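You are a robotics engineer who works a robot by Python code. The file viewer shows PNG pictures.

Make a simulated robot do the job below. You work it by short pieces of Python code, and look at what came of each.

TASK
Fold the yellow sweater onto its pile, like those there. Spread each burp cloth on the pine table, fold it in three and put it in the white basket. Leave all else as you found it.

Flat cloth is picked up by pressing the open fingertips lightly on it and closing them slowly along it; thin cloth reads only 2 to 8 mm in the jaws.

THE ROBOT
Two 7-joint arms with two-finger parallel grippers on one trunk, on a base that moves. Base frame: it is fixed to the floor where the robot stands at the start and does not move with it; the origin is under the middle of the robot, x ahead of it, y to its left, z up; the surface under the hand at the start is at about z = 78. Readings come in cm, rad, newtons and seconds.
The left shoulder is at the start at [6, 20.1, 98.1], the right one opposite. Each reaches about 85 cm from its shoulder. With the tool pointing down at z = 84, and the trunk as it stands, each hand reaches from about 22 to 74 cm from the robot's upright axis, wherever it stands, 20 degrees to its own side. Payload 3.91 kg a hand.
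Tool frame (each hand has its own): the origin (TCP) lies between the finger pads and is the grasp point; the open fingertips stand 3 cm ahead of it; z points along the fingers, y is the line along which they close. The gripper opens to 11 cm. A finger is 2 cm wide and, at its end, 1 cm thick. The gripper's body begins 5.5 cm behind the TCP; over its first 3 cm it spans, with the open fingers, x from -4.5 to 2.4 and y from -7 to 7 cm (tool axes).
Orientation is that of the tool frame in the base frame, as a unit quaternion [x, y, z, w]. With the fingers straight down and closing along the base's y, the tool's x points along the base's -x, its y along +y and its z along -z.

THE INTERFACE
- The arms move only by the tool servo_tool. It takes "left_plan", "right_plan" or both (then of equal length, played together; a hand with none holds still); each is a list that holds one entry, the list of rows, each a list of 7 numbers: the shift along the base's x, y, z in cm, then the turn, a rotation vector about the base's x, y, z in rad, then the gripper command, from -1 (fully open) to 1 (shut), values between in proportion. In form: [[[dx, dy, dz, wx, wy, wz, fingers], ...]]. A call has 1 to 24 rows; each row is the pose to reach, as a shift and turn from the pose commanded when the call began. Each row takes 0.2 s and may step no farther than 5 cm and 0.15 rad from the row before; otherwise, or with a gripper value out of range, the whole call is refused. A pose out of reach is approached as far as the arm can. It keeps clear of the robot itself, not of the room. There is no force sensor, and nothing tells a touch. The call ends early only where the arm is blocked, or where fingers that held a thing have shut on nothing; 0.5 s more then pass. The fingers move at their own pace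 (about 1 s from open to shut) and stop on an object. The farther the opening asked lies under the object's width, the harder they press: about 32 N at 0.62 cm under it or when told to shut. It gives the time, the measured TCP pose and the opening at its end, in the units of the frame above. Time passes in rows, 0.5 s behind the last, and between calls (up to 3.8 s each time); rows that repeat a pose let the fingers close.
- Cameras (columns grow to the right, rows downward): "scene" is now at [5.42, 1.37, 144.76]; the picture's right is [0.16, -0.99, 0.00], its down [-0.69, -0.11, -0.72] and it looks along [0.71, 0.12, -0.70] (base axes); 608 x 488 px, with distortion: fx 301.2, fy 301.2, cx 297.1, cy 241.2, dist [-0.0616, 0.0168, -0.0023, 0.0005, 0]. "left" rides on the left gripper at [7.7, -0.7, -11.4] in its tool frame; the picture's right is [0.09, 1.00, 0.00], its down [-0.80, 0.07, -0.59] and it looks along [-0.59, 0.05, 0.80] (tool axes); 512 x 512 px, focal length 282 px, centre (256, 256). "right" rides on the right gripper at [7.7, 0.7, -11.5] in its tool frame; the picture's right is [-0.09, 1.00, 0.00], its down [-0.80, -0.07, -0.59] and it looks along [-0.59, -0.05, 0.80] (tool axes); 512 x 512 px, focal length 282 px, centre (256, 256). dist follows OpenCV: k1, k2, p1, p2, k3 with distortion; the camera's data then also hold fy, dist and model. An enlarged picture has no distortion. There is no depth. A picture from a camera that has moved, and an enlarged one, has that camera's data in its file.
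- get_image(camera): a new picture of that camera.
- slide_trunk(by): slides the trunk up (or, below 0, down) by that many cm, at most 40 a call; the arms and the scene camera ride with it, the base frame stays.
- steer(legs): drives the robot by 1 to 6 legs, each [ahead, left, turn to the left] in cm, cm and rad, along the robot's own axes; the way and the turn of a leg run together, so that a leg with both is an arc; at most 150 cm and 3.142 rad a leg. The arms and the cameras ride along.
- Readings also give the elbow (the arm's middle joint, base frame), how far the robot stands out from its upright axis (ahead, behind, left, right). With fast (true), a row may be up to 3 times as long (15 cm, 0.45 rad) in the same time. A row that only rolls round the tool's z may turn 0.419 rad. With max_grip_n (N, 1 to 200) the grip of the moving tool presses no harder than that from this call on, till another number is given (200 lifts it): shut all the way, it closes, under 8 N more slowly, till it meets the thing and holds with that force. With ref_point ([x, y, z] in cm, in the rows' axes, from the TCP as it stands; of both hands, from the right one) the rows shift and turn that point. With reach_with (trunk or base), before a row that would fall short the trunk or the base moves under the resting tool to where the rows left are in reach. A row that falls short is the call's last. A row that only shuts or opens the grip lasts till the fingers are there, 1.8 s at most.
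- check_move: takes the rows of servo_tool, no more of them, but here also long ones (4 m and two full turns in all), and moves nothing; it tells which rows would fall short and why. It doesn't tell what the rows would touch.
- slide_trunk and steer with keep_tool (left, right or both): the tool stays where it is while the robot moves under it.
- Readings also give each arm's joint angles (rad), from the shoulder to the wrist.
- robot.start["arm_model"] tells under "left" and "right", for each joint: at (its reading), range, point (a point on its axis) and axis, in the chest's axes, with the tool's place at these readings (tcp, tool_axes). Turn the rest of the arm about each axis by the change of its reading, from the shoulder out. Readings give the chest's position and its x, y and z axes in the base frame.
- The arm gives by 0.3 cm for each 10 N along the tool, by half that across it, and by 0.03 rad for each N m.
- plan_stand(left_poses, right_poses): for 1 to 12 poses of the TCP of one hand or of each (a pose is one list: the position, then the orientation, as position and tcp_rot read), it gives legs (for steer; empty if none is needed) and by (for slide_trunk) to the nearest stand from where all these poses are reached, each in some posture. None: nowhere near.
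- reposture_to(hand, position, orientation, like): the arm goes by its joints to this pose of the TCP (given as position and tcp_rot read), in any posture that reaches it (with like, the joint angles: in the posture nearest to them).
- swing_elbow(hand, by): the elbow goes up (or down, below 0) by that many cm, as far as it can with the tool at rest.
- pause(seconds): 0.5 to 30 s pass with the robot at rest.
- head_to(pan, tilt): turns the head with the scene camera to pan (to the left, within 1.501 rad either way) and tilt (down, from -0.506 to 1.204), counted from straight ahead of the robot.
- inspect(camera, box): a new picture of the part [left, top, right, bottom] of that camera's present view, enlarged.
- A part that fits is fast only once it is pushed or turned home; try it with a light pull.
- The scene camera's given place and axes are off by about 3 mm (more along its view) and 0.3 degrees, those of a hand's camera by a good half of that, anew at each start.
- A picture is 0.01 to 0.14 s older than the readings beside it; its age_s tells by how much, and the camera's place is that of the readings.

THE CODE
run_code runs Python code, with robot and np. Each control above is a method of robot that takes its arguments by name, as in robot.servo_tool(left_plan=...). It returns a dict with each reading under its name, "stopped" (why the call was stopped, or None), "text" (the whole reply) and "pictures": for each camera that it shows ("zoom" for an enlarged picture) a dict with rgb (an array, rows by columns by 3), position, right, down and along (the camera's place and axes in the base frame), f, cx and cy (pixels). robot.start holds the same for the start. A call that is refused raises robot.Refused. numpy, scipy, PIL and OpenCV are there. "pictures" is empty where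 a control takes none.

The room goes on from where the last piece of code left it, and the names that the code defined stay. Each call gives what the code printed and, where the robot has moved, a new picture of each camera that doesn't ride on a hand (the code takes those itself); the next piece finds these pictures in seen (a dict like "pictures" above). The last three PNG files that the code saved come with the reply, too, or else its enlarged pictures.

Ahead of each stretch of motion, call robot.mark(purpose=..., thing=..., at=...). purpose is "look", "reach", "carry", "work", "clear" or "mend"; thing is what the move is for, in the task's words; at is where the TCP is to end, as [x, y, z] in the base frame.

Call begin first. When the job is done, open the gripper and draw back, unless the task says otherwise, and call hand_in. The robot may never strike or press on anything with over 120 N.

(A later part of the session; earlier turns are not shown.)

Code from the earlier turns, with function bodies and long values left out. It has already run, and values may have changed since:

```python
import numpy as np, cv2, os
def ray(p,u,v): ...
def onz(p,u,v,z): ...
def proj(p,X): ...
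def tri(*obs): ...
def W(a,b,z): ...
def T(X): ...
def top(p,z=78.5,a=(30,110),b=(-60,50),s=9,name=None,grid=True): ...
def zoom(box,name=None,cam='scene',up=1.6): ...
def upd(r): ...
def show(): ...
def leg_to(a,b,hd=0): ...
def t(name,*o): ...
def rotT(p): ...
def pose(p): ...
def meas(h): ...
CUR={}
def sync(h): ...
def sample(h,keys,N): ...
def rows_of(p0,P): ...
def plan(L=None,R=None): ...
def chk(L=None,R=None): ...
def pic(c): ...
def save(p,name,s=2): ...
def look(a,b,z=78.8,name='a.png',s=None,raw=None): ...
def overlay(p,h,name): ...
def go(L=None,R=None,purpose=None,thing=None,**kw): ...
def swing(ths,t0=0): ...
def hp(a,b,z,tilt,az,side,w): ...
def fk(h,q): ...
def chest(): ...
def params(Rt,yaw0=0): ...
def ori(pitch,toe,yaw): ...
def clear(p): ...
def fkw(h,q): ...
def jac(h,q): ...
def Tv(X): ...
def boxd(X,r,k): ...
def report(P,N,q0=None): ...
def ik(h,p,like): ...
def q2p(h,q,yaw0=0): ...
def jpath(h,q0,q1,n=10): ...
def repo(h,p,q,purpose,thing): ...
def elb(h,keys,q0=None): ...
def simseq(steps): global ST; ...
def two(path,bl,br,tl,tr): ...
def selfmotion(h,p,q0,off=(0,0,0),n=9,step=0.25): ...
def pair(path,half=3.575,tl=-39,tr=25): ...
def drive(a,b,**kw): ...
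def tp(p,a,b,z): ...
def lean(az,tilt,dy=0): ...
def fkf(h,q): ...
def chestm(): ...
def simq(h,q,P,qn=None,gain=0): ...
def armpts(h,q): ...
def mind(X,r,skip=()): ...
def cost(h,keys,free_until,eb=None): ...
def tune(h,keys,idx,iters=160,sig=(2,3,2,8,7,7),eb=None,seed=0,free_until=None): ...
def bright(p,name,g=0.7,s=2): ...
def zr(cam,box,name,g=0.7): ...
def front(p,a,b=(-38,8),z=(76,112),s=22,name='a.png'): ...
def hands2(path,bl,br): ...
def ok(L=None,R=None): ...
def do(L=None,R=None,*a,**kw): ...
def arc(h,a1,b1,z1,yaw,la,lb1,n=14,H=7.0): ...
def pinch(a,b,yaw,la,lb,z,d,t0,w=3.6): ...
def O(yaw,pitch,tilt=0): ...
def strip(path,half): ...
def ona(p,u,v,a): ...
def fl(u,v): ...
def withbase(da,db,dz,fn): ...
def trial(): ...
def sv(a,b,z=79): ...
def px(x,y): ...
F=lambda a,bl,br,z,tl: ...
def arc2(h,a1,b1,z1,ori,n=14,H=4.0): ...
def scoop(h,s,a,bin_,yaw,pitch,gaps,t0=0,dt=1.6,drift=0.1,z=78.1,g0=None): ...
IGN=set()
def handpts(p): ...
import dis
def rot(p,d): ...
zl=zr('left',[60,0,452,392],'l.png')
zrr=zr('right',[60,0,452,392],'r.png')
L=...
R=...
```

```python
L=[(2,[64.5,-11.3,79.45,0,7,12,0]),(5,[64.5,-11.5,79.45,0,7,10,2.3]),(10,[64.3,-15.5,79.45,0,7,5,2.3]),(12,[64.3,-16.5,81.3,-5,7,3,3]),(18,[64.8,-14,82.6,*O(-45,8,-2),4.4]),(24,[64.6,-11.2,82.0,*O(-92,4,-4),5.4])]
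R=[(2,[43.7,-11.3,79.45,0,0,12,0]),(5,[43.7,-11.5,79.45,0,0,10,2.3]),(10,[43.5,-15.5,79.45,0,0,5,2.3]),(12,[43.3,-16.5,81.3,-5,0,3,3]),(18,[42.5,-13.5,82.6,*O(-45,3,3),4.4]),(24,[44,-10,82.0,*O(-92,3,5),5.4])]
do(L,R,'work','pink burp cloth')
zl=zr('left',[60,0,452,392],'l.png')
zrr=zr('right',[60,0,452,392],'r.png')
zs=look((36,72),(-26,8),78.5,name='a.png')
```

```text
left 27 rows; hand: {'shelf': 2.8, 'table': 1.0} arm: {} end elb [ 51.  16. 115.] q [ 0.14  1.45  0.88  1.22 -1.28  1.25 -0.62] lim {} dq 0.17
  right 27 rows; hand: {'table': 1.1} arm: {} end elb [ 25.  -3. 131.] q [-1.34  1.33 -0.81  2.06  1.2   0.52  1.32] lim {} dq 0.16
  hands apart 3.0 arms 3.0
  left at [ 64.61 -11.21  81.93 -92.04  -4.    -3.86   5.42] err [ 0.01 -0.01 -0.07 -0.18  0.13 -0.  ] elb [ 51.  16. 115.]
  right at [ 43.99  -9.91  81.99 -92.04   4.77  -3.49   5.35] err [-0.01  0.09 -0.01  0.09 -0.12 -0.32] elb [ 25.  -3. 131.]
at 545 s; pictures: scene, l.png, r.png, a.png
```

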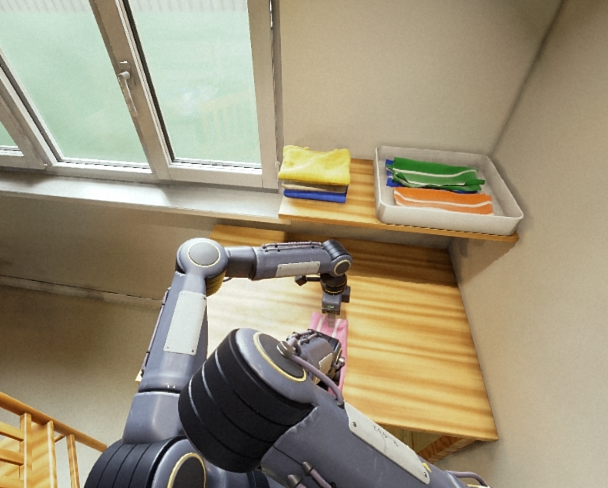

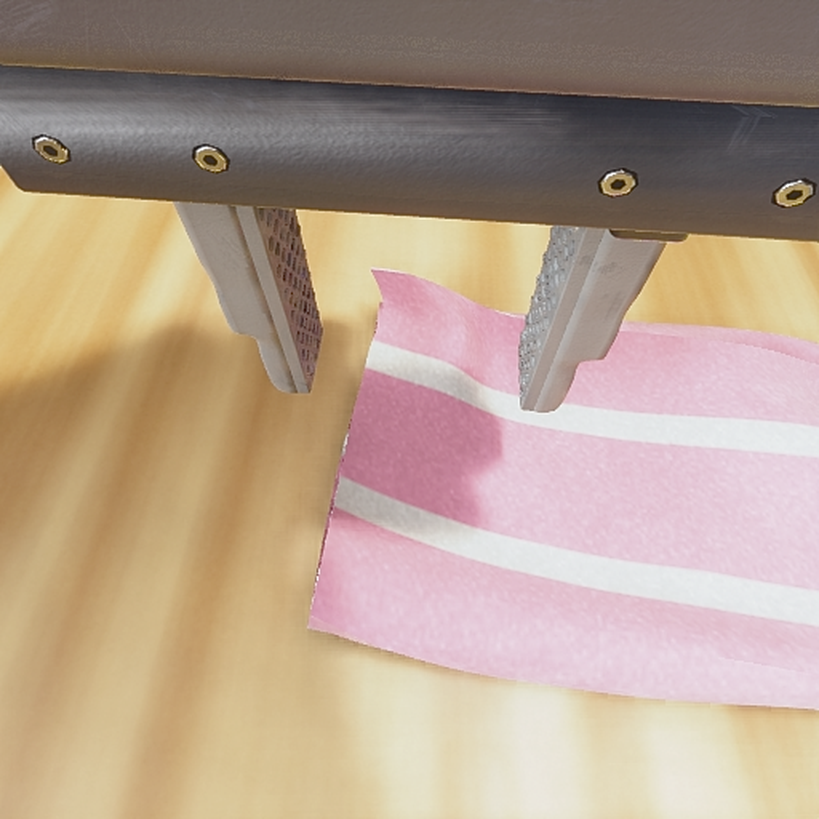

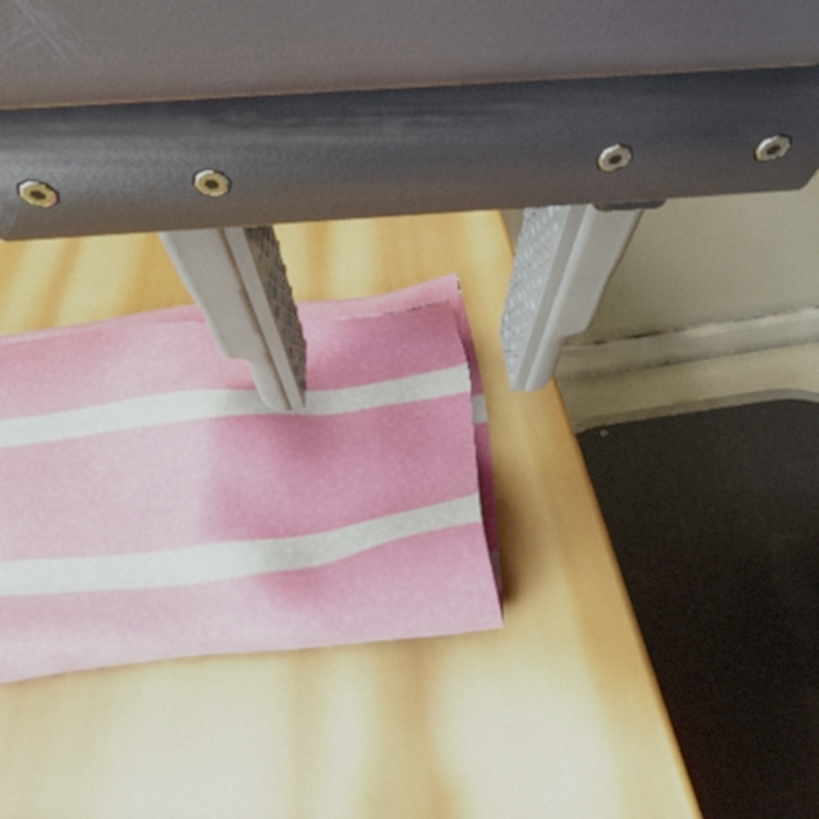

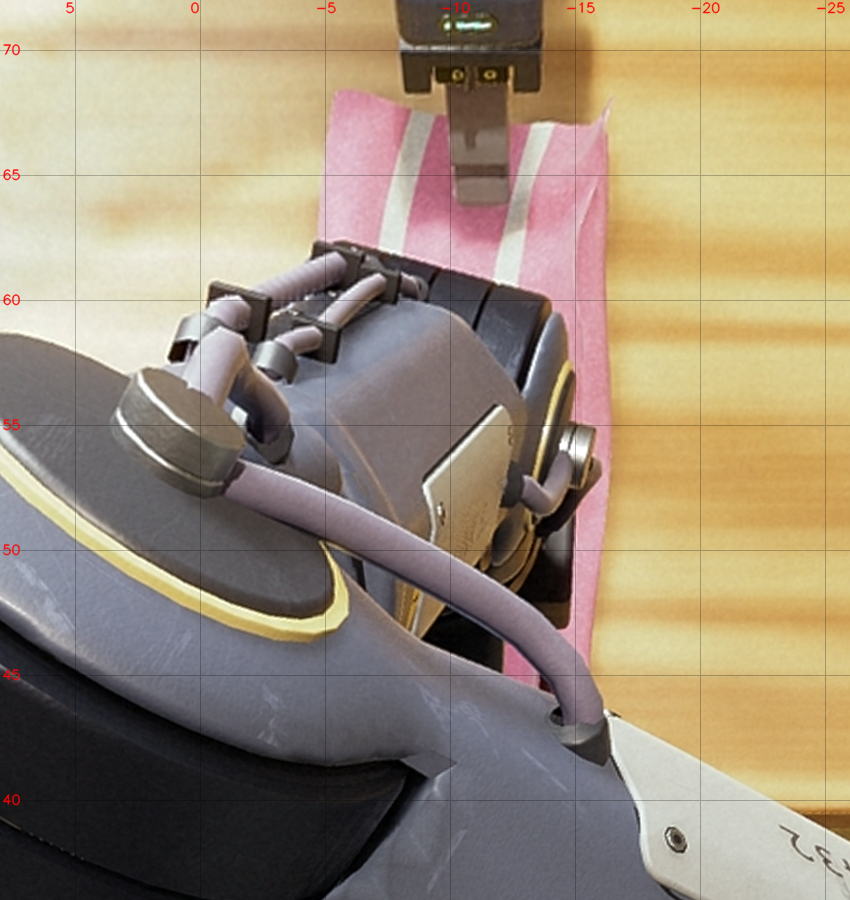

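```python
print('far',[T(onz(zl,*fl(u,v),78.6)).round(2) for u,v in [(382,305),(370,355),(352,425),(335,490),(309,628)]])
print('near top',[T(onz(zrr,*fl(u,v),78.8)).round(2) for u,v in [(455,300),(469,378),(474,440),(480,505),(503,627)]])
print('near bot',[T(onz(zrr,*fl(u,v),78.2)).round(2) for u,v in [(458,275),(486,408),(492,470),(499,560)]])
def scoopA(h,s,b,ain,yaw,pitch,gaps,t0=0,dt=1.6,drift=0.1,z=78.1,g0=None,gprev=None):
    out=[]; prev=gprev if gprev is not None else CUR[h][6]
    for i,g in enumerate(gaps):
        ge=(prev+g)/2 if i<len(gaps)-1 else g
        tl=min(9.5,np.degrees(np.arcsin(0.48/(ge+0.5))))
        a=ain+s*(ge/2+drift*(g0-ge))
        out.append((t0+dt*(i+1),[a,b+(a-ain)*np.tan(np.radians(yaw+90)),z,*O(yaw,pitch,-s*tl),g])); prev=g
    return out
for x in scoopA('left',1,-11,62,-92,4,[4.8,4.2,3.6,3.0,2.3],g0=5.4): print(x[0],np.round(x[1],2))
```

```text
far [array([ 65.75, -15.93,  78.6 ]), array([ 65.99, -13.71,  78.6 ]), array([ 66.31, -11.05,  78.6 ]), array([66.58, -8.95, 78.6 ]), array([66.77, -5.39, 78.6 ])]
near top [array([ 42.  , -14.39,  78.8 ]), array([ 42.1 , -11.11,  78.8 ]), array([42.35, -8.96, 78.8 ]), array([42.55, -7.  , 78.8 ]), array([42.58, -3.94, 78.8 ])]
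near bot [array([ 41.62, -16.03,  78.2 ]), array([ 41.7 , -10.25,  78.2 ]), array([41.94, -8.18, 78.2 ]), array([42.29, -5.64, 78.2 ])]
1.6 [ 64.58 -11.09  78.1  -91.83  -5.05  -3.83   4.8 ]
3.2 [ 64.34 -11.08  78.1  -91.81  -5.64  -3.81   4.2 ]
4.800000000000001 [ 64.1  -11.07  78.1  -91.78  -6.39  -3.79   3.6 ]
6.4 [ 63.86 -11.06  78.1  -91.75  -7.38  -3.76   3.  ]
8.0 [ 63.46 -11.05  78.1  -91.67  -9.62  -3.68   2.3 ]
at 545 s; pictures: none, as the robot has not moved
```

```python
aL,aR=61.5,46.7
L=[(3,[64.2,-10.7,79.4,*O(-93,4,-5),5.4]),(5,[64.2,-10.7,78.1,*O(-93,4,-5),5.4])]+scoopA('left',1,-10.6,aL,-93,4,[4.8,4.2,3.6,3.0,2.3],t0=5.5,drift=0.13,g0=5.4,gprev=5.4)
R=[(3,[44.0,-9.7,79.4,*O(-93,3,5),5.4]),(5,[44.0,-9.7,78.1,*O(-93,3,5),5.4])]+scoopA('right',-1,-9.8,aR,-93,3,[4.8,4.2,3.6,3.0,2.3],t0=5.5,drift=0.13,g0=5.4,gprev=5.4)
do(L,R,'reach','pink burp cloth')
zl=zr('left',[150,110,350,310],'l.png')
zrr=zr('right',[150,110,350,310],'r.png')
```

```text
left 14 rows; hand: {'shelf': 3.1, 'table': -0.3} arm: {} end elb [ 51.  15. 112.] q [ 0.15  1.54  0.85  1.15 -1.25  1.27 -0.69] lim {} dq 0.02
  right 14 rows; hand: {'table': -0.3} arm: {} end elb [ 28.  -2. 129.] q [-1.25  1.4  -0.68  2.03  1.38  0.32  1.19] lim {} dq 0.04
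  hands apart 6.9 arms 6.9
  left at [ 63.34 -10.68  78.38 -92.57  -9.07  -3.49   2.2 ] err [0.28 0.   0.28 0.1  0.61 0.03] elb [ 51.  15. 112.]
  right at [ 44.8   -9.6   78.33 -93.08   8.27  -3.57   2.24] err [-0.35  0.11  0.23  0.17 -1.05 -0.07] elb [ 27.  -2. 129.]
at 549 s; pictures: scene, l.png, r.png
```

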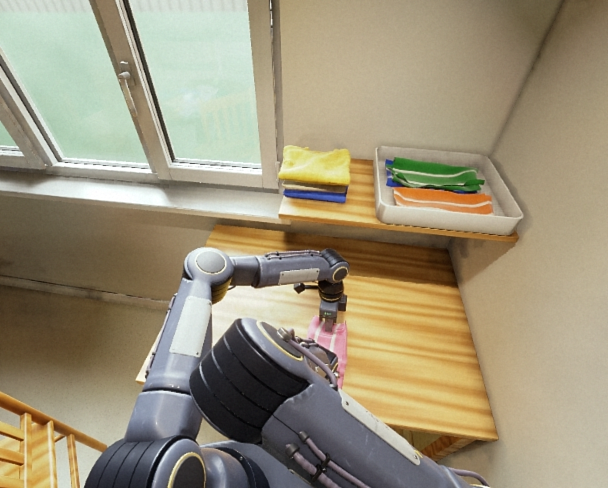

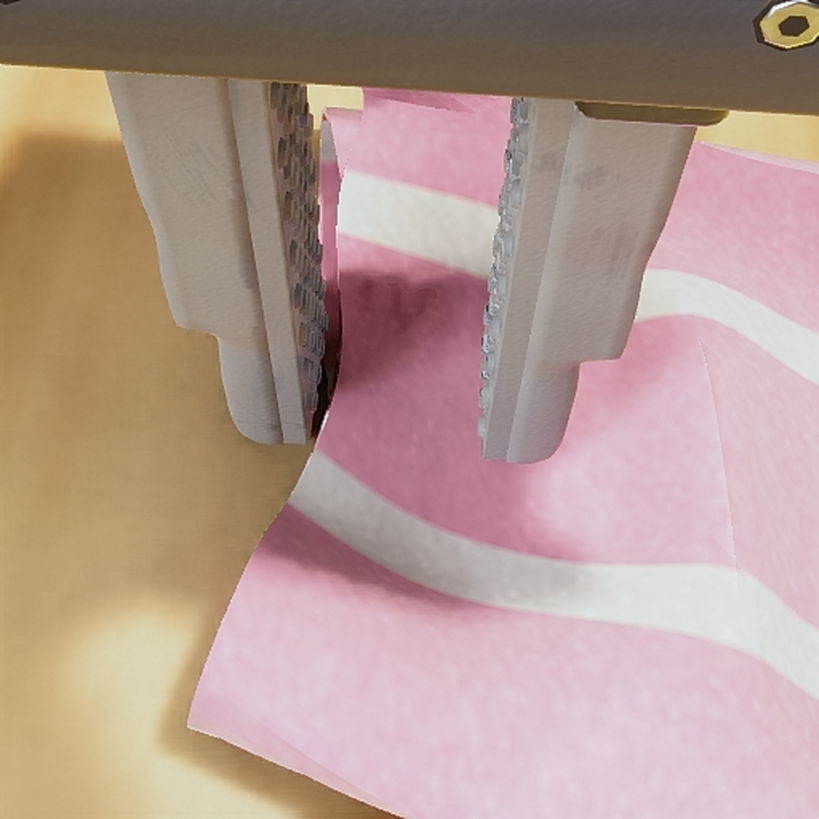

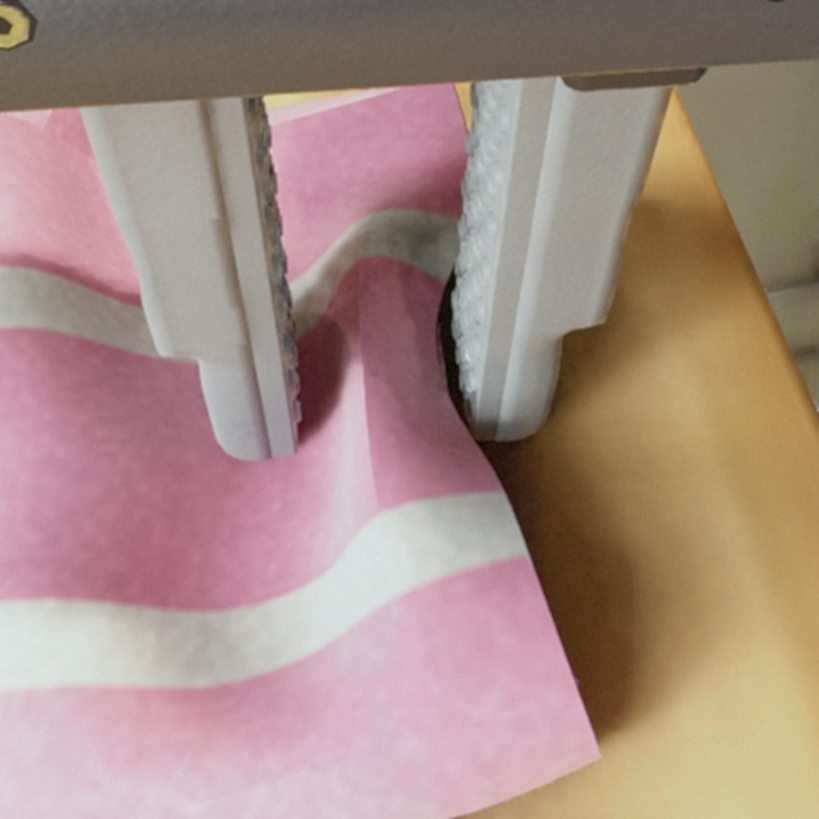

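```python
L=[(2,[63.8,-10.7,79.0,*O(-93,4,-8),2.6]),(5,[64.4,-10.7,80.0,*O(-93,4,-4.5),5.4])]
do(L,None,'mend','pink burp cloth')
zl=zr('left',[120,80,380,340],'l.png')
print('far',[T(onz(zl,*fl(u,v),78.6)).round(2) for u,v in [(400,400)]])
pl=pic('left'); top(pl,78.6,(54,70),(-18,-2),45,'a.png');
```

```text
left 5 rows; hand: {'shelf': 3.7, 'table': 0.1} arm: {} end elb [ 51.  16. 114.] q [ 0.15  1.48  0.85  1.21 -1.29  1.23 -0.65] lim {} dq 0.02
  hands apart 7.1 arms 6.8
  left at [ 64.37 -10.72  79.92 -92.93  -4.74  -3.63   5.42] err [-0.03 -0.02 -0.08 -0.09 -0.04  0.14] elb [ 51.  16. 114.]
far [array([ 64.25, -11.38,  78.6 ])]
at 550 s; pictures: scene, l.png, a.png
```

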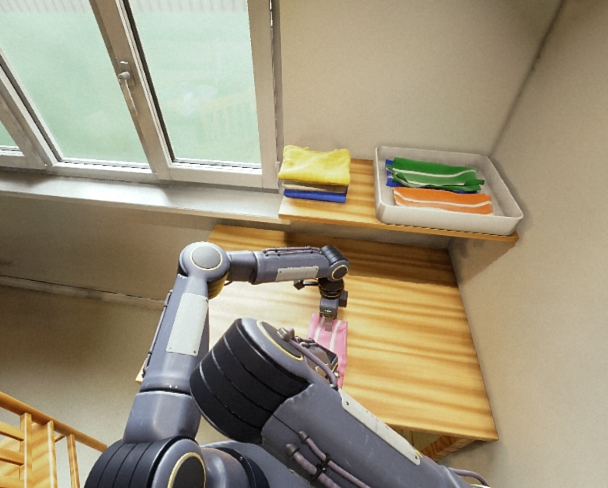

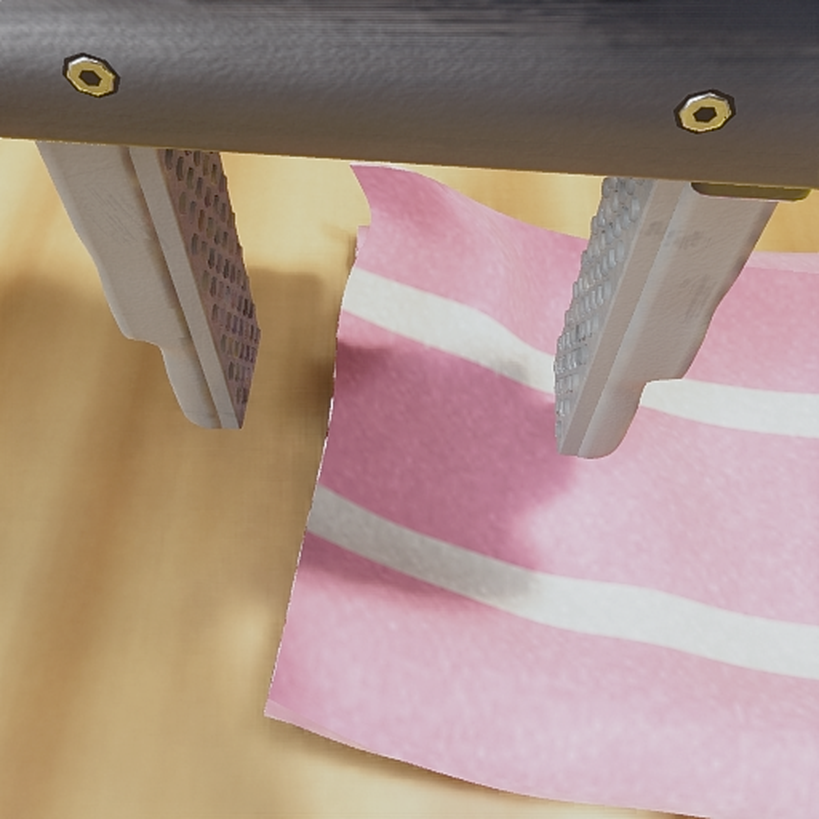

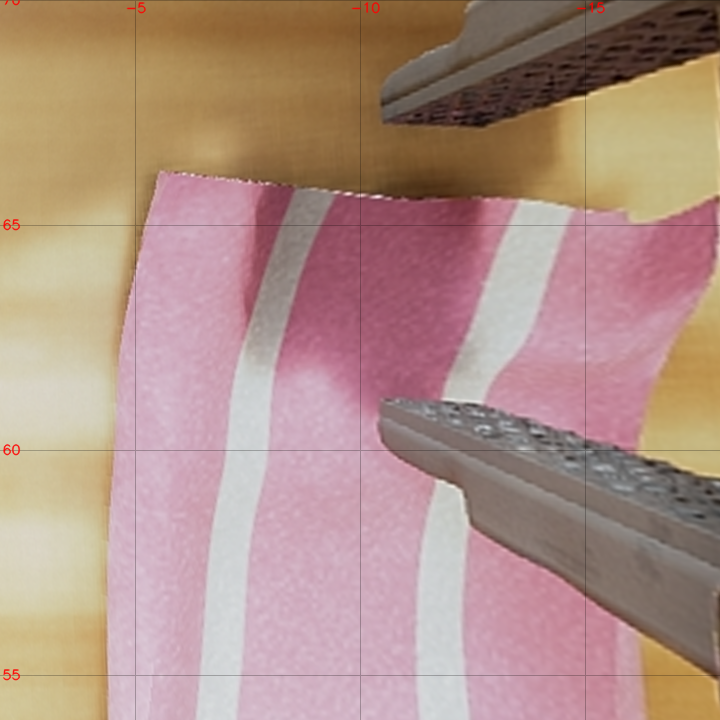

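```python
def scoopB(s,b,ain,yaw,pitch,gaps,t0,g0,c=0.42,dt=1.6,drift=0.13,z=78.1):
    out=[]; prev=g0
    for i,g in enumerate(gaps):
        ge=(prev+g)/2 if i<len(gaps)-1 else g
        tl=min(9.5,np.degrees(np.arcsin(c/(ge+0.7))))
        a=ain+s*(ge/2+drift*(g0-ge))
        out.append((t0+dt*(i+1),[a,b+(a-ain)*np.tan(np.radians(yaw+90)),z,*O(yaw,pitch,-s*tl),g])); prev=g
    return out
L=[(2,[63.6,-10.7,79.0,*O(-93,3.5,-4),5.4]),(4,[63.55,-10.7,78.1,*O(-93,3.5,-3.9),5.4])]+scoopB(1,-10.6,60.85,-93,3.5,[4.8,4.2,3.6,3.0,2.3],4.5,5.4,drift=0.16)
do(L,None,'reach','pink burp cloth')
zl=zr('left',[150,110,350,310],'l.png')
zrr=zr('right',[150,110,350,310],'r.png')
```

```text
left 13 rows; hand: {'table': -0.3} arm: {} end elb [ 51.  15. 112.] q [ 0.15  1.52  0.83  1.2  -1.27  1.24 -0.65] lim {} dq 0.02
  hands apart 6.1 arms 6.1
  left at [ 62.75 -10.65  78.33 -92.84  -7.42  -3.01   2.24] err [ 0.25  0.04  0.23 -0.09  0.79  0.08] elb [ 51.  16. 113.]
at 553 s; pictures: scene, l.png, r.png
```

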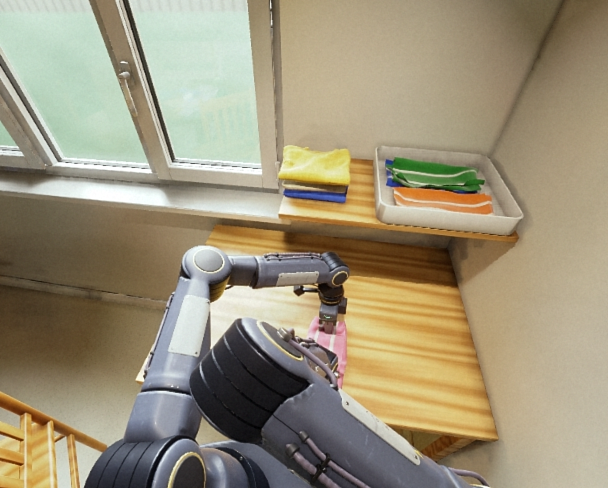

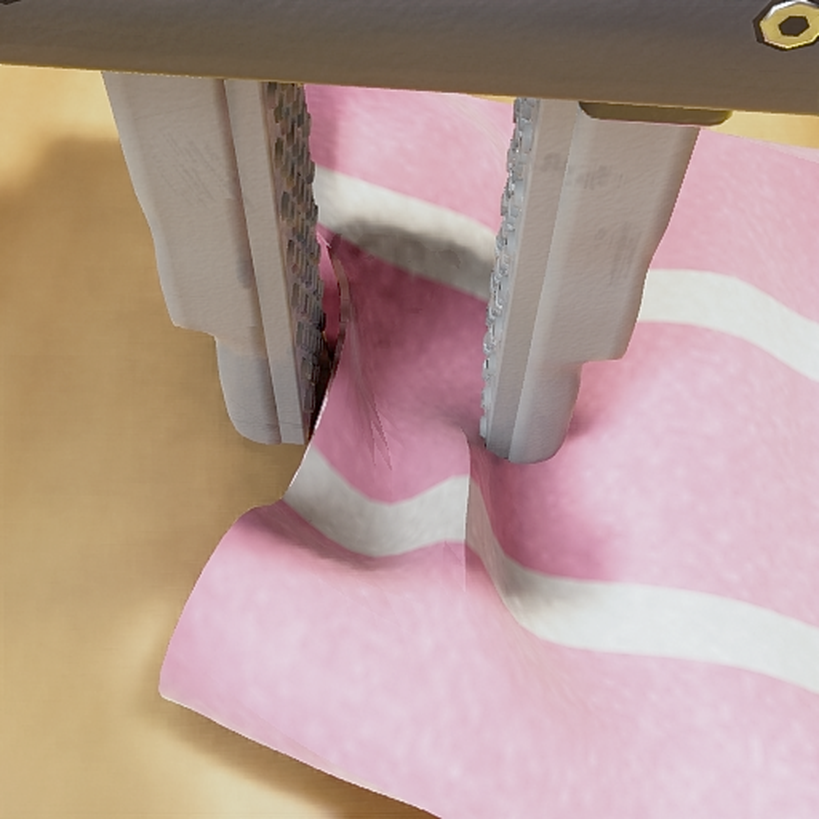

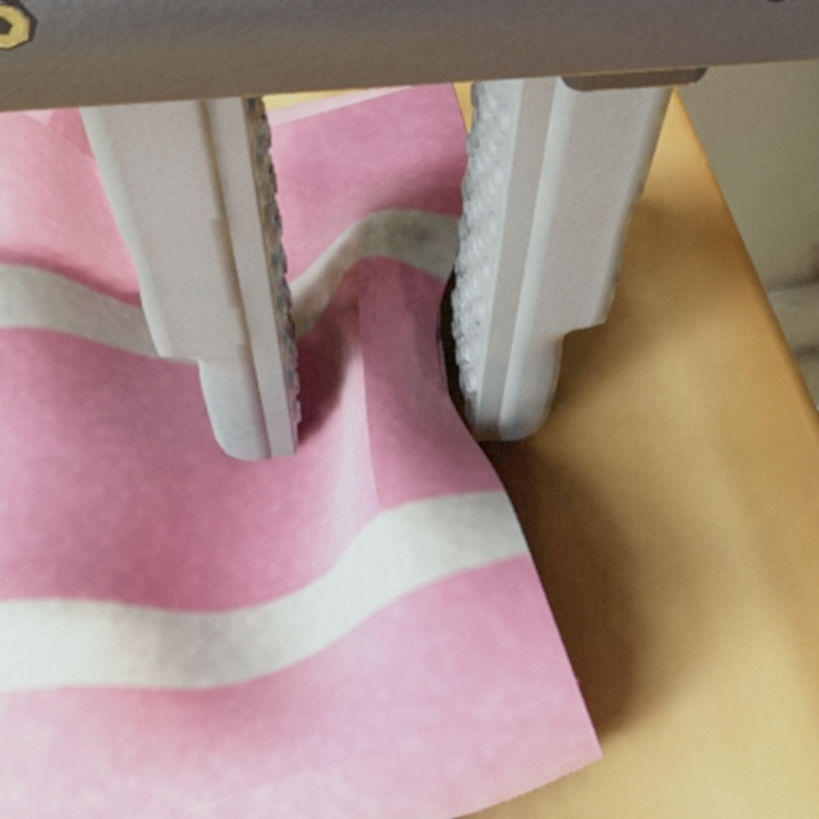

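```python
L=[(2,[62.25,-10.66,78.1,*O(-93,3.5,-8.3),1.3]),(4,[61.8,-10.64,78.1,*O(-93,3.5,-8.5),0]),(6,[61.6,-10.63,78.15,*O(-93,3.5,-8.5),0]),(8,[61.6,-10.63,78.15,*O(-93,3.5,-8.5),0]),(12,[61.7,-10.63,81.5,*O(-93,4,-8.5),0])]
R=[(2,[45.4,-9.73,78.1,*O(-93,3,9.3),1.3]),(4,[45.85,-9.75,78.1,*O(-93,3,9.3),0]),(6,[46.05,-9.76,78.15,*O(-93,3,9.3),0]),(8,[46.05,-9.76,78.15,*O(-93,3,9.3),0]),(12,[45.9,-9.76,81.5,*O(-93,3,9.3),0])]
do(L,R,'reach','pink burp cloth')
zl=zr('left',[120,70,380,330],'l.png')
zrr=zr('right',[120,70,380,330],'r.png')
zs=look((36,72),(-26,8),80,name='a.png')
```

```text
left 12 rows; hand: {'table': -0.2} arm: {} end elb [ 50.  16. 114.] q [ 0.16  1.45  0.87  1.27 -1.23  1.28 -0.62] lim {} dq 0.02
  right 12 rows; hand: {'table': -0.3} arm: {} end elb [ 25.  -2. 130.] q [-1.33  1.36 -0.8   2.04  1.26  0.45  1.3 ] lim {} dq 0.03
  hands apart 4.3 arms 4.3
  left at [ 61.7  -10.61  81.45 -92.66  -8.81  -3.44   0.28] err [ 0.    0.02 -0.05  0.04 -0.13  0.12] elb [ 50.  16. 114.]
  right at [ 45.85  -9.67  81.45 -93.24   9.13  -3.82   0.28] err [-0.05  0.09 -0.05  0.01  0.01 -0.32] elb [ 25.  -2. 130.]
at 556 s; pictures: scene, l.png, r.png, a.png
```

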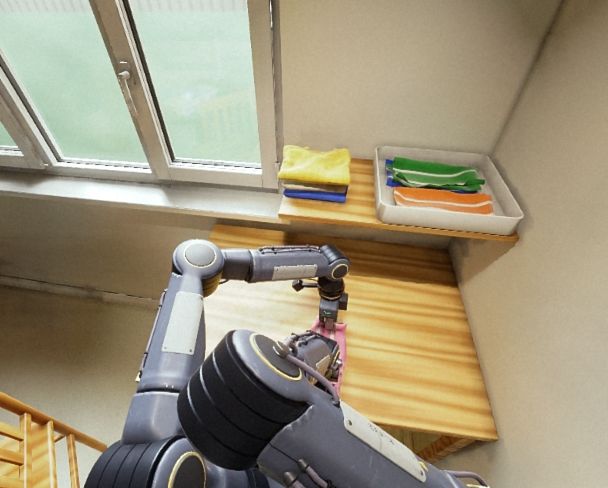

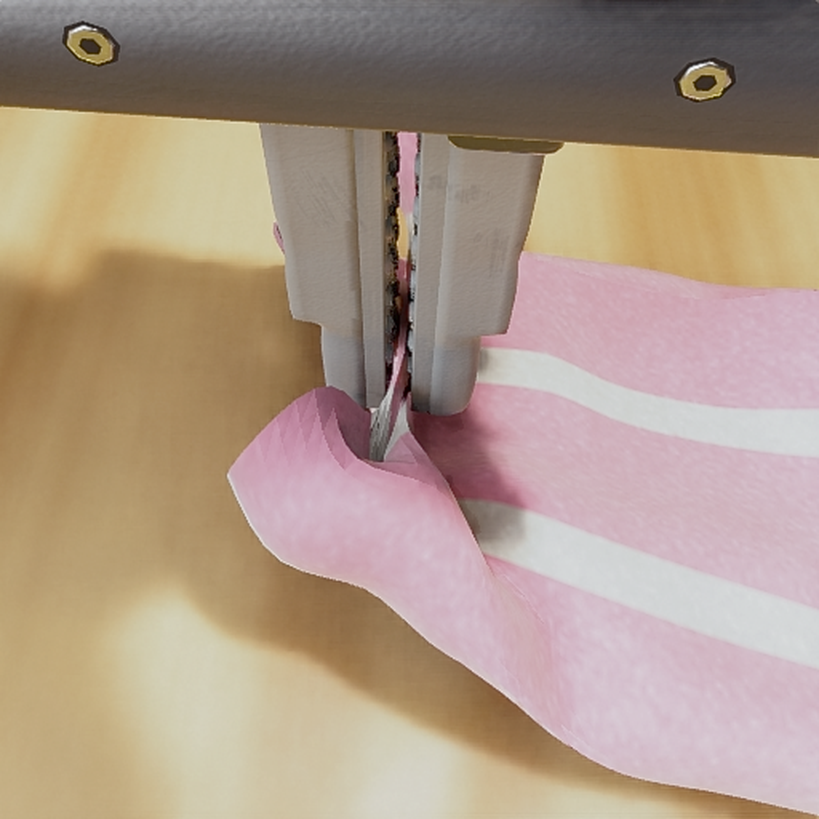

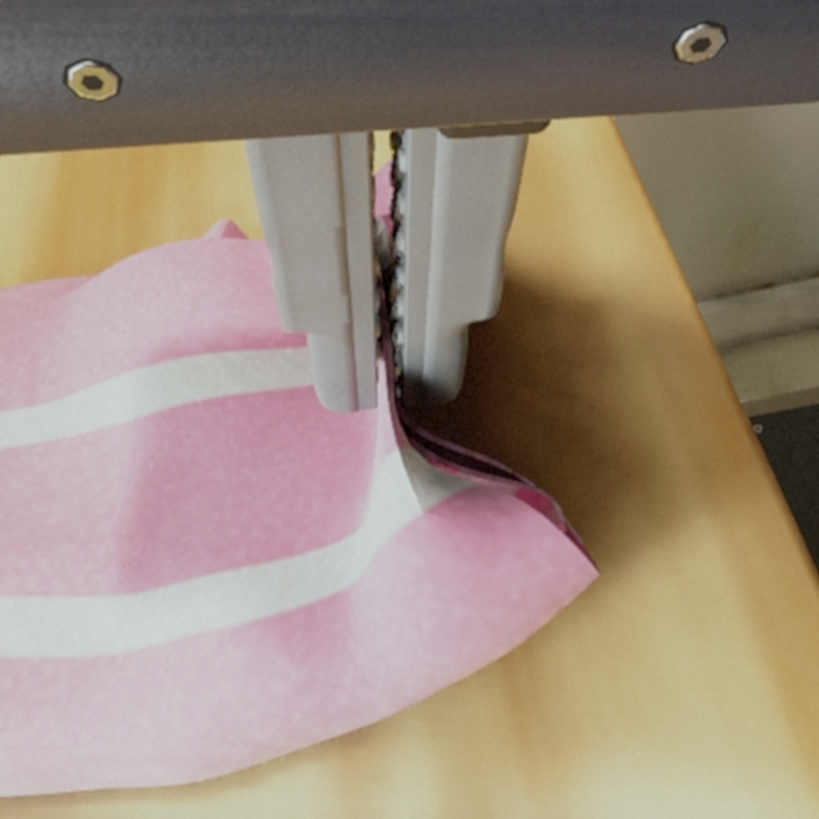

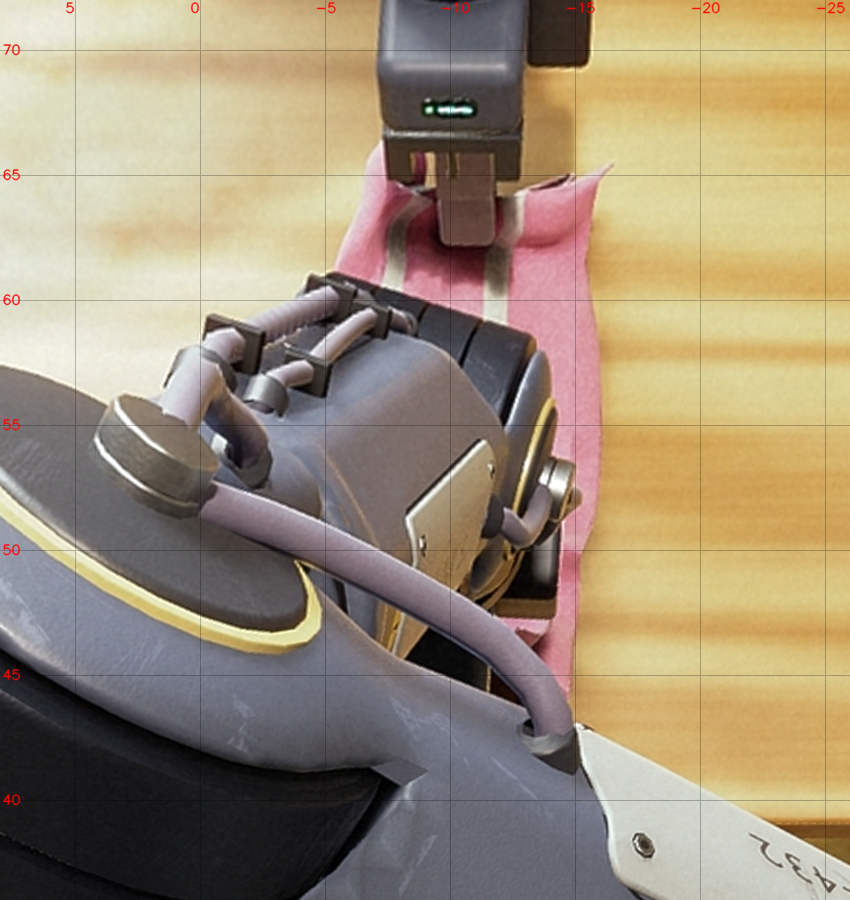

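```python
zs=look((70,106),(-55,-15),113.2,name='a.png',raw='s.png')
half=8.6
Ls,Rs=strip([(5,54,-15,88,-76,(15,6),(6,6)),(12,61,-25,101,-35,(20,14),(11,3)),(20,68,-31,126,0,(28,24),(17,-3))],half)
chk(Ls,Rs)
PL=[(5,[83.8,-26.7,123,*O(0,32,-17),0]),(9,[84,-26.7,118.4,*O(0,30,-16),0]),(15,[82.2,-26.7,114.4,*O(0,25,-13),0])]
PR=[(5,[82.5,-43.9,123,*O(0,24,-3),0]),(9,[82.6,-43.9,118.4,*O(0,20,-3),0]),(15,[82.1,-43.9,114.4,*O(0,16,-2),0])]
IGN.add('shelf')
simseq([('go',Ls,Rs),('base',6.7,-2.8,0),('go',PL,PR)])
IGN.clear()
```

```text
left 20 rows; hand: {'shelf': 3.8} arm: {} end elb [ 42.   9. 136.] q [-0.36  0.88  0.94  0.92 -1.13  1.4   1.08] lim {} dq 0.12
  right 20 rows; hand: {} arm: {} end elb [ 29. -29. 144.] q [-0.78  0.52 -1.19  1.13  0.23  1.27 -0.33] lim {} dq 0.13
  hands apart 4.4 arms 4.4
every row is in reach
  left 20 rows; hand: {'shelf': 3.8} arm: {} end elb [ 42.   9. 136.] q [-0.36  0.88  0.94  0.92 -1.13  1.4   1.08] lim {} dq 0.12
  right 20 rows; hand: {} arm: {} end elb [ 29. -29. 144.] q [-0.78  0.52 -1.19  1.13  0.23  1.27 -0.33] lim {} dq 0.13
  hands apart 4.4 arms 4.4
   -> ok
base (6.7, -2.8, 0)
  left 15 rows; hand: {'shelf': 2.3, 'bskF': 2.4, 'bskL': 2.0} arm: {} end elb [ 53.   2. 129.] q [-0.37  1.15  0.86  0.71 -1.19  1.32  0.94] lim {} dq 0.11
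  right 15 rows; hand: {'shelf': 2.6, 'wallR': 2.2} arm: {} end elb [ 47. -32. 137.] q [-0.4   0.82 -1.02  0.92  0.42  1.29 -0.39] lim {} dq 0.09
  hands apart 4.8 arms 4.8
   -> ok
at 556 s; pictures: scene, s.png, a.png
```

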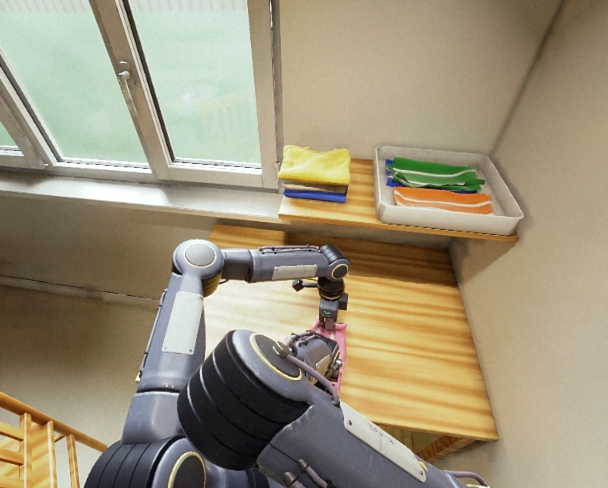

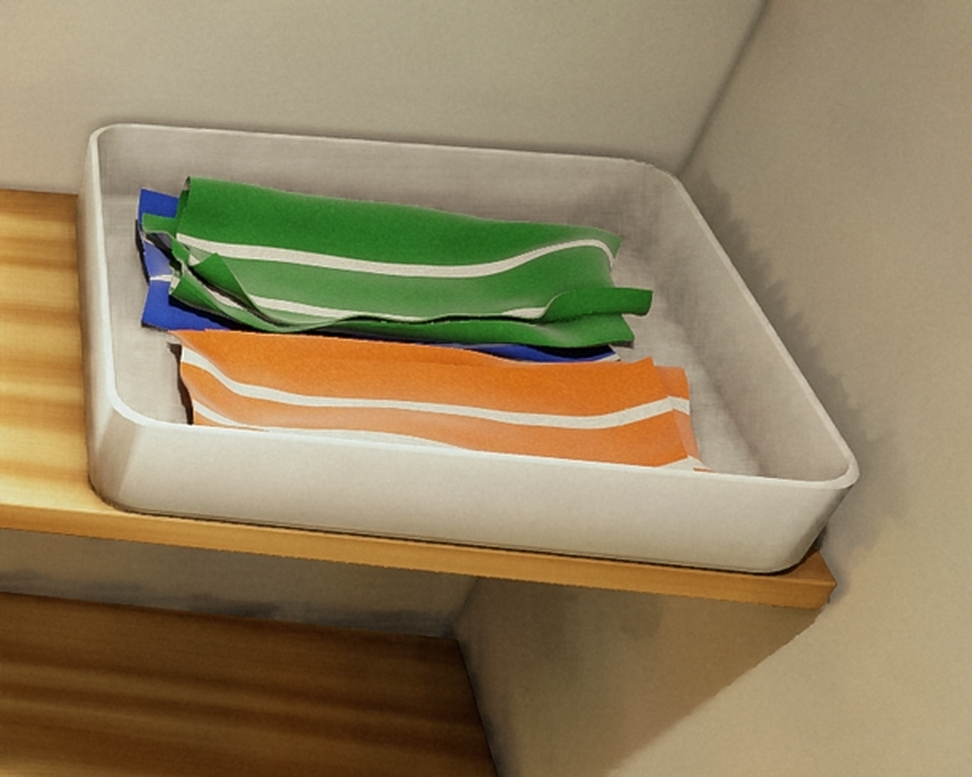

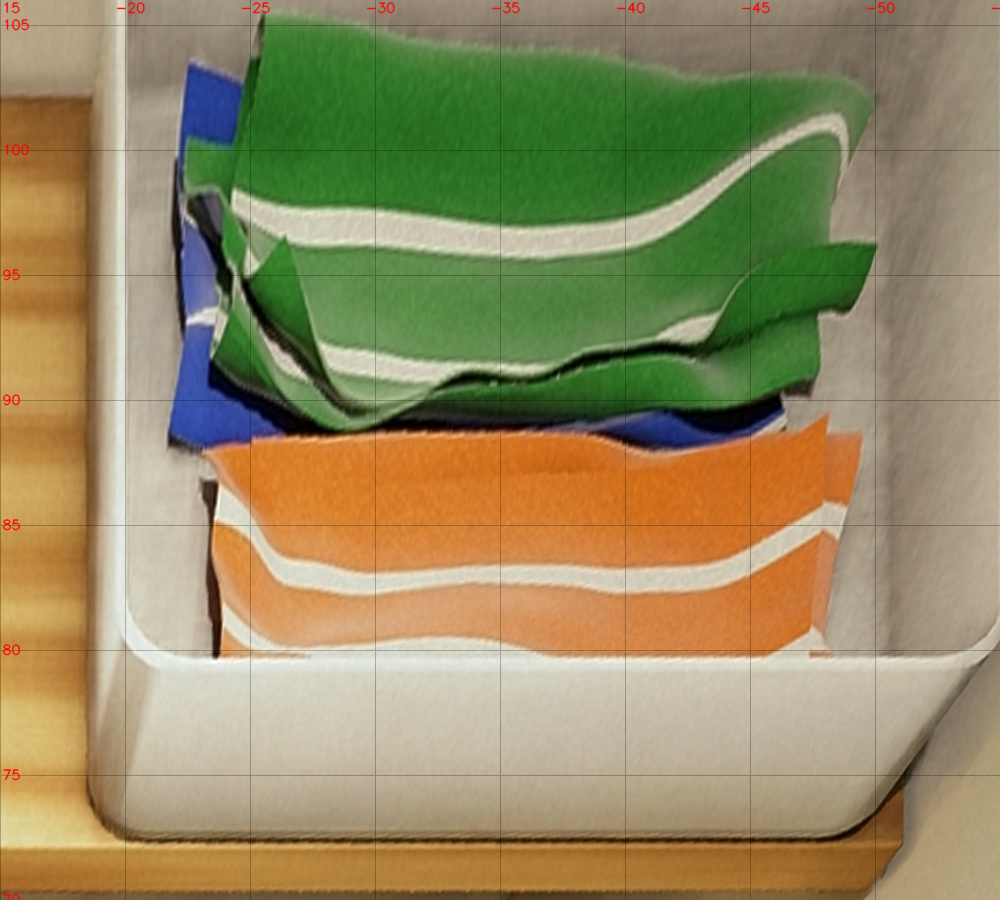

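```python
Ls,Rs=strip([(5,54.5,-15,88,-76,(15,6),(6,6))],8.55)
do(Ls,Rs,'carry','pink burp cloth')
zl=zr('left',[60,0,452,392],'l.png')
zrr=zr('right',[60,0,452,392],'r.png')
zs=look((36,72),(-30,4),86,name='a.png')
```

```text
left 5 rows; hand: {'shelf': 3.9} arm: {} end elb [ 49.  20. 117.] q [ 0.24  1.32  0.97  1.42 -1.2   1.12 -0.3 ] lim {} dq 0.08
  right 5 rows; hand: {} arm: {} end elb [ 26.  -8. 136.] q [-1.28  1.12 -0.97  2.18  1.01  0.5   0.95] lim {} dq 0.08
  hands apart 4.4 arms 4.4
  left at [ 62.73 -12.92  87.96 -75.27  -2.22 -16.22   0.28] err [-0.06  0.02 -0.04 -0.06 -0.16 -0.23] elb [ 49.  21. 117.]
  right at [ 46.17 -17.01  88.   -76.26   7.35  -4.56   0.32] err [-0.03  0.06  0.    0.05  0.1  -0.18] elb [ 26.  -8. 136.]
at 558 s; pictures: scene, l.png, r.png, a.png
```

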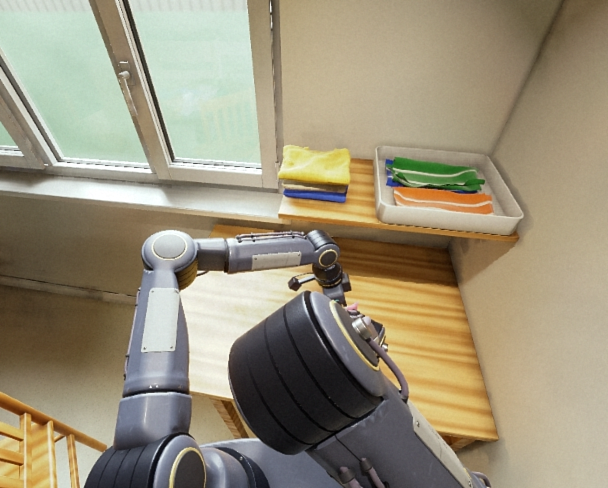

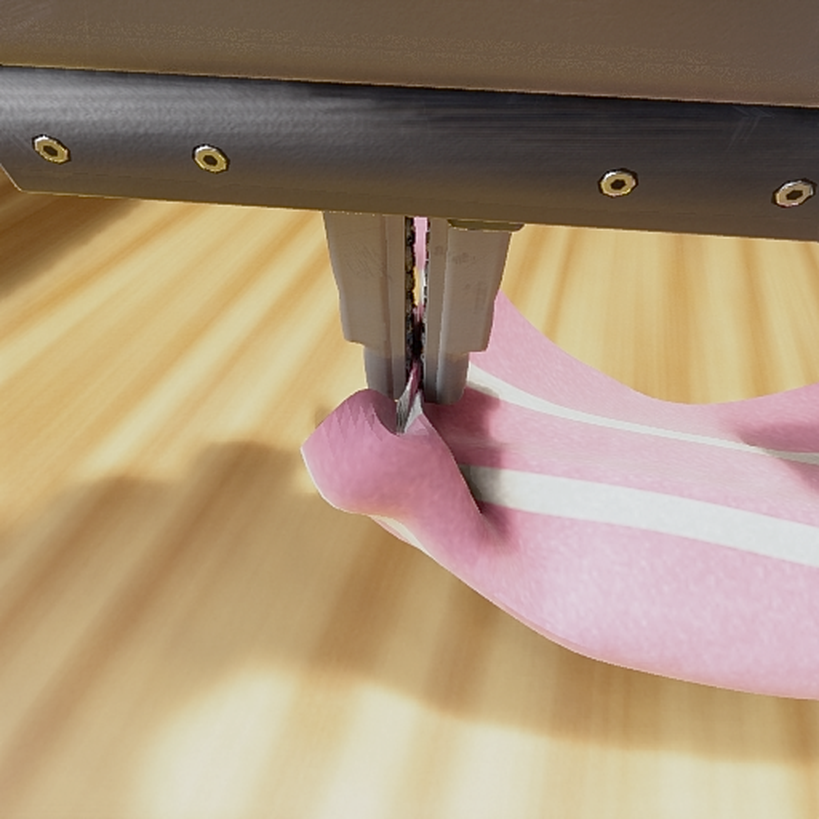

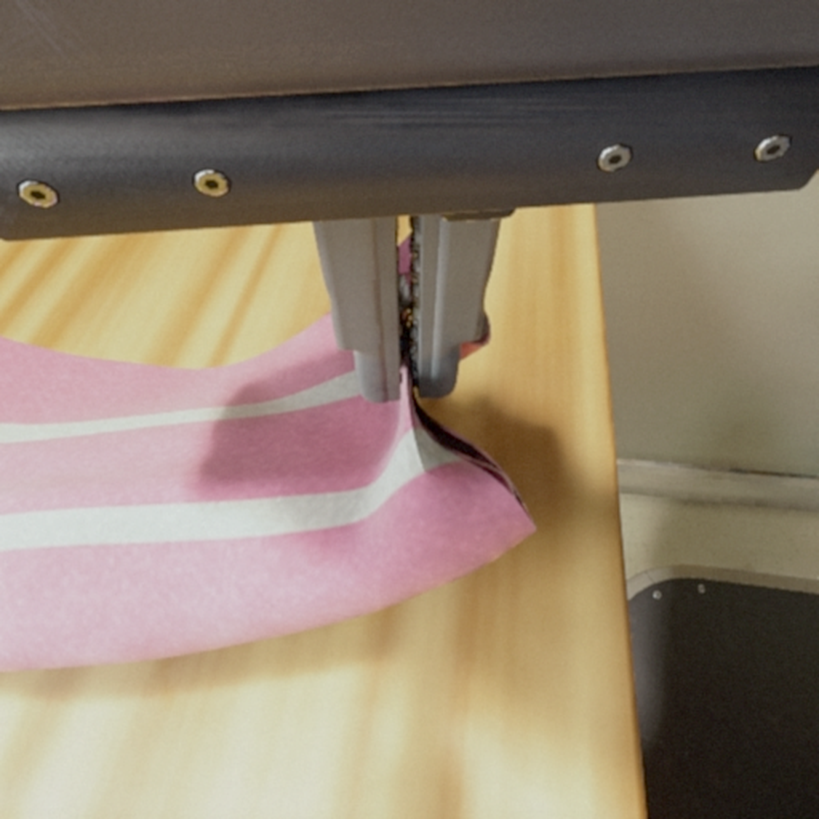

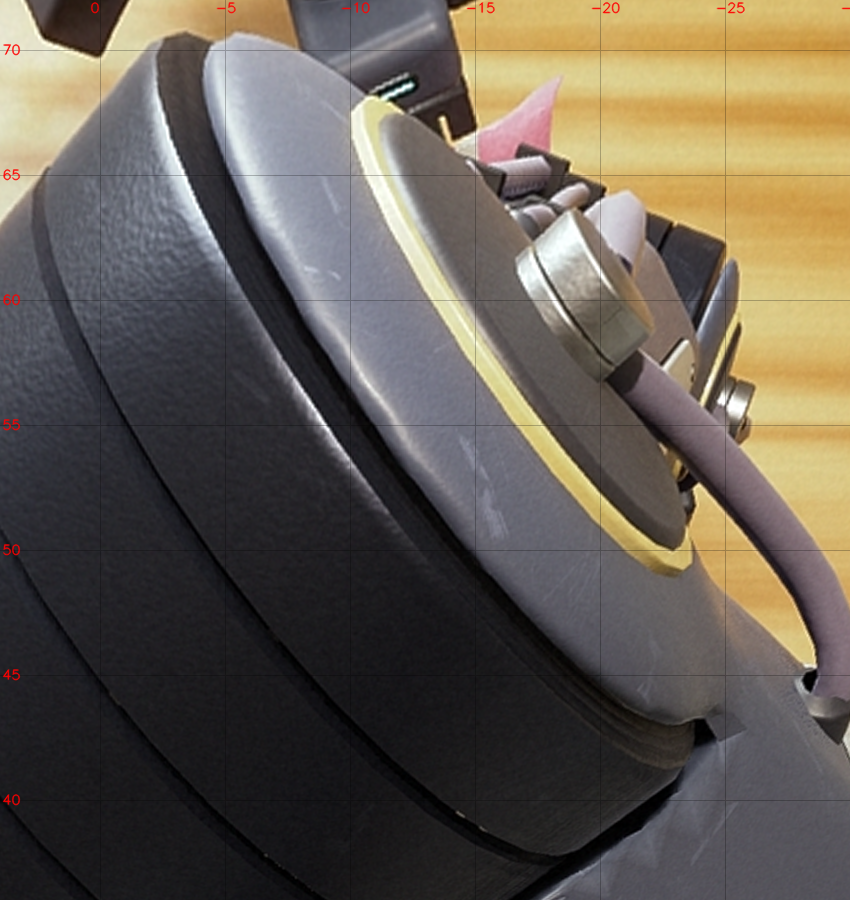

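```python
Ls,Rs=strip([(7,61,-25,101,-35,(20,14),(11,3)),(15,68,-31,126,0,(28,24),(17,-3))],8.55)
do(Ls,Rs,'carry','pink burp cloth')
zl=zr('left',[60,0,452,392],'l.png')
zrr=zr('right',[60,0,452,392],'r.png')
zs=look((58,80),(-48,-14),124,name='t.png',raw='a.png')
import os; os.utime('l.png'); os.utime('r.png'); os.utime('a.png')
```

```text
left 15 rows; hand: {'shelf': 3.8} arm: {} end elb [ 42.   9. 136.] q [-0.36  0.88  0.95  0.91 -1.13  1.41  1.08] lim {} dq 0.13
  right 15 rows; hand: {} arm: {} end elb [ 29. -29. 144.] q [-0.79  0.52 -1.2   1.13  0.24  1.27 -0.33] lim {} dq 0.13
  hands apart 4.4 arms 4.4
  left at [ 68.   -22.51 125.95   4.15  28.31 -15.59   0.28] err [-0.   -0.06 -0.05 -0.12 -0.07  0.02] elb [ 41.   9. 136.]
  right at [ 67.94 -39.48 125.92   0.46  23.89  -2.57   0.28] err [-0.06  0.07 -0.08 -0.18 -0.12  0.25] elb [ 28. -29. 144.]
at 562 s; pictures: scene, a.png, l.png, r.png
```

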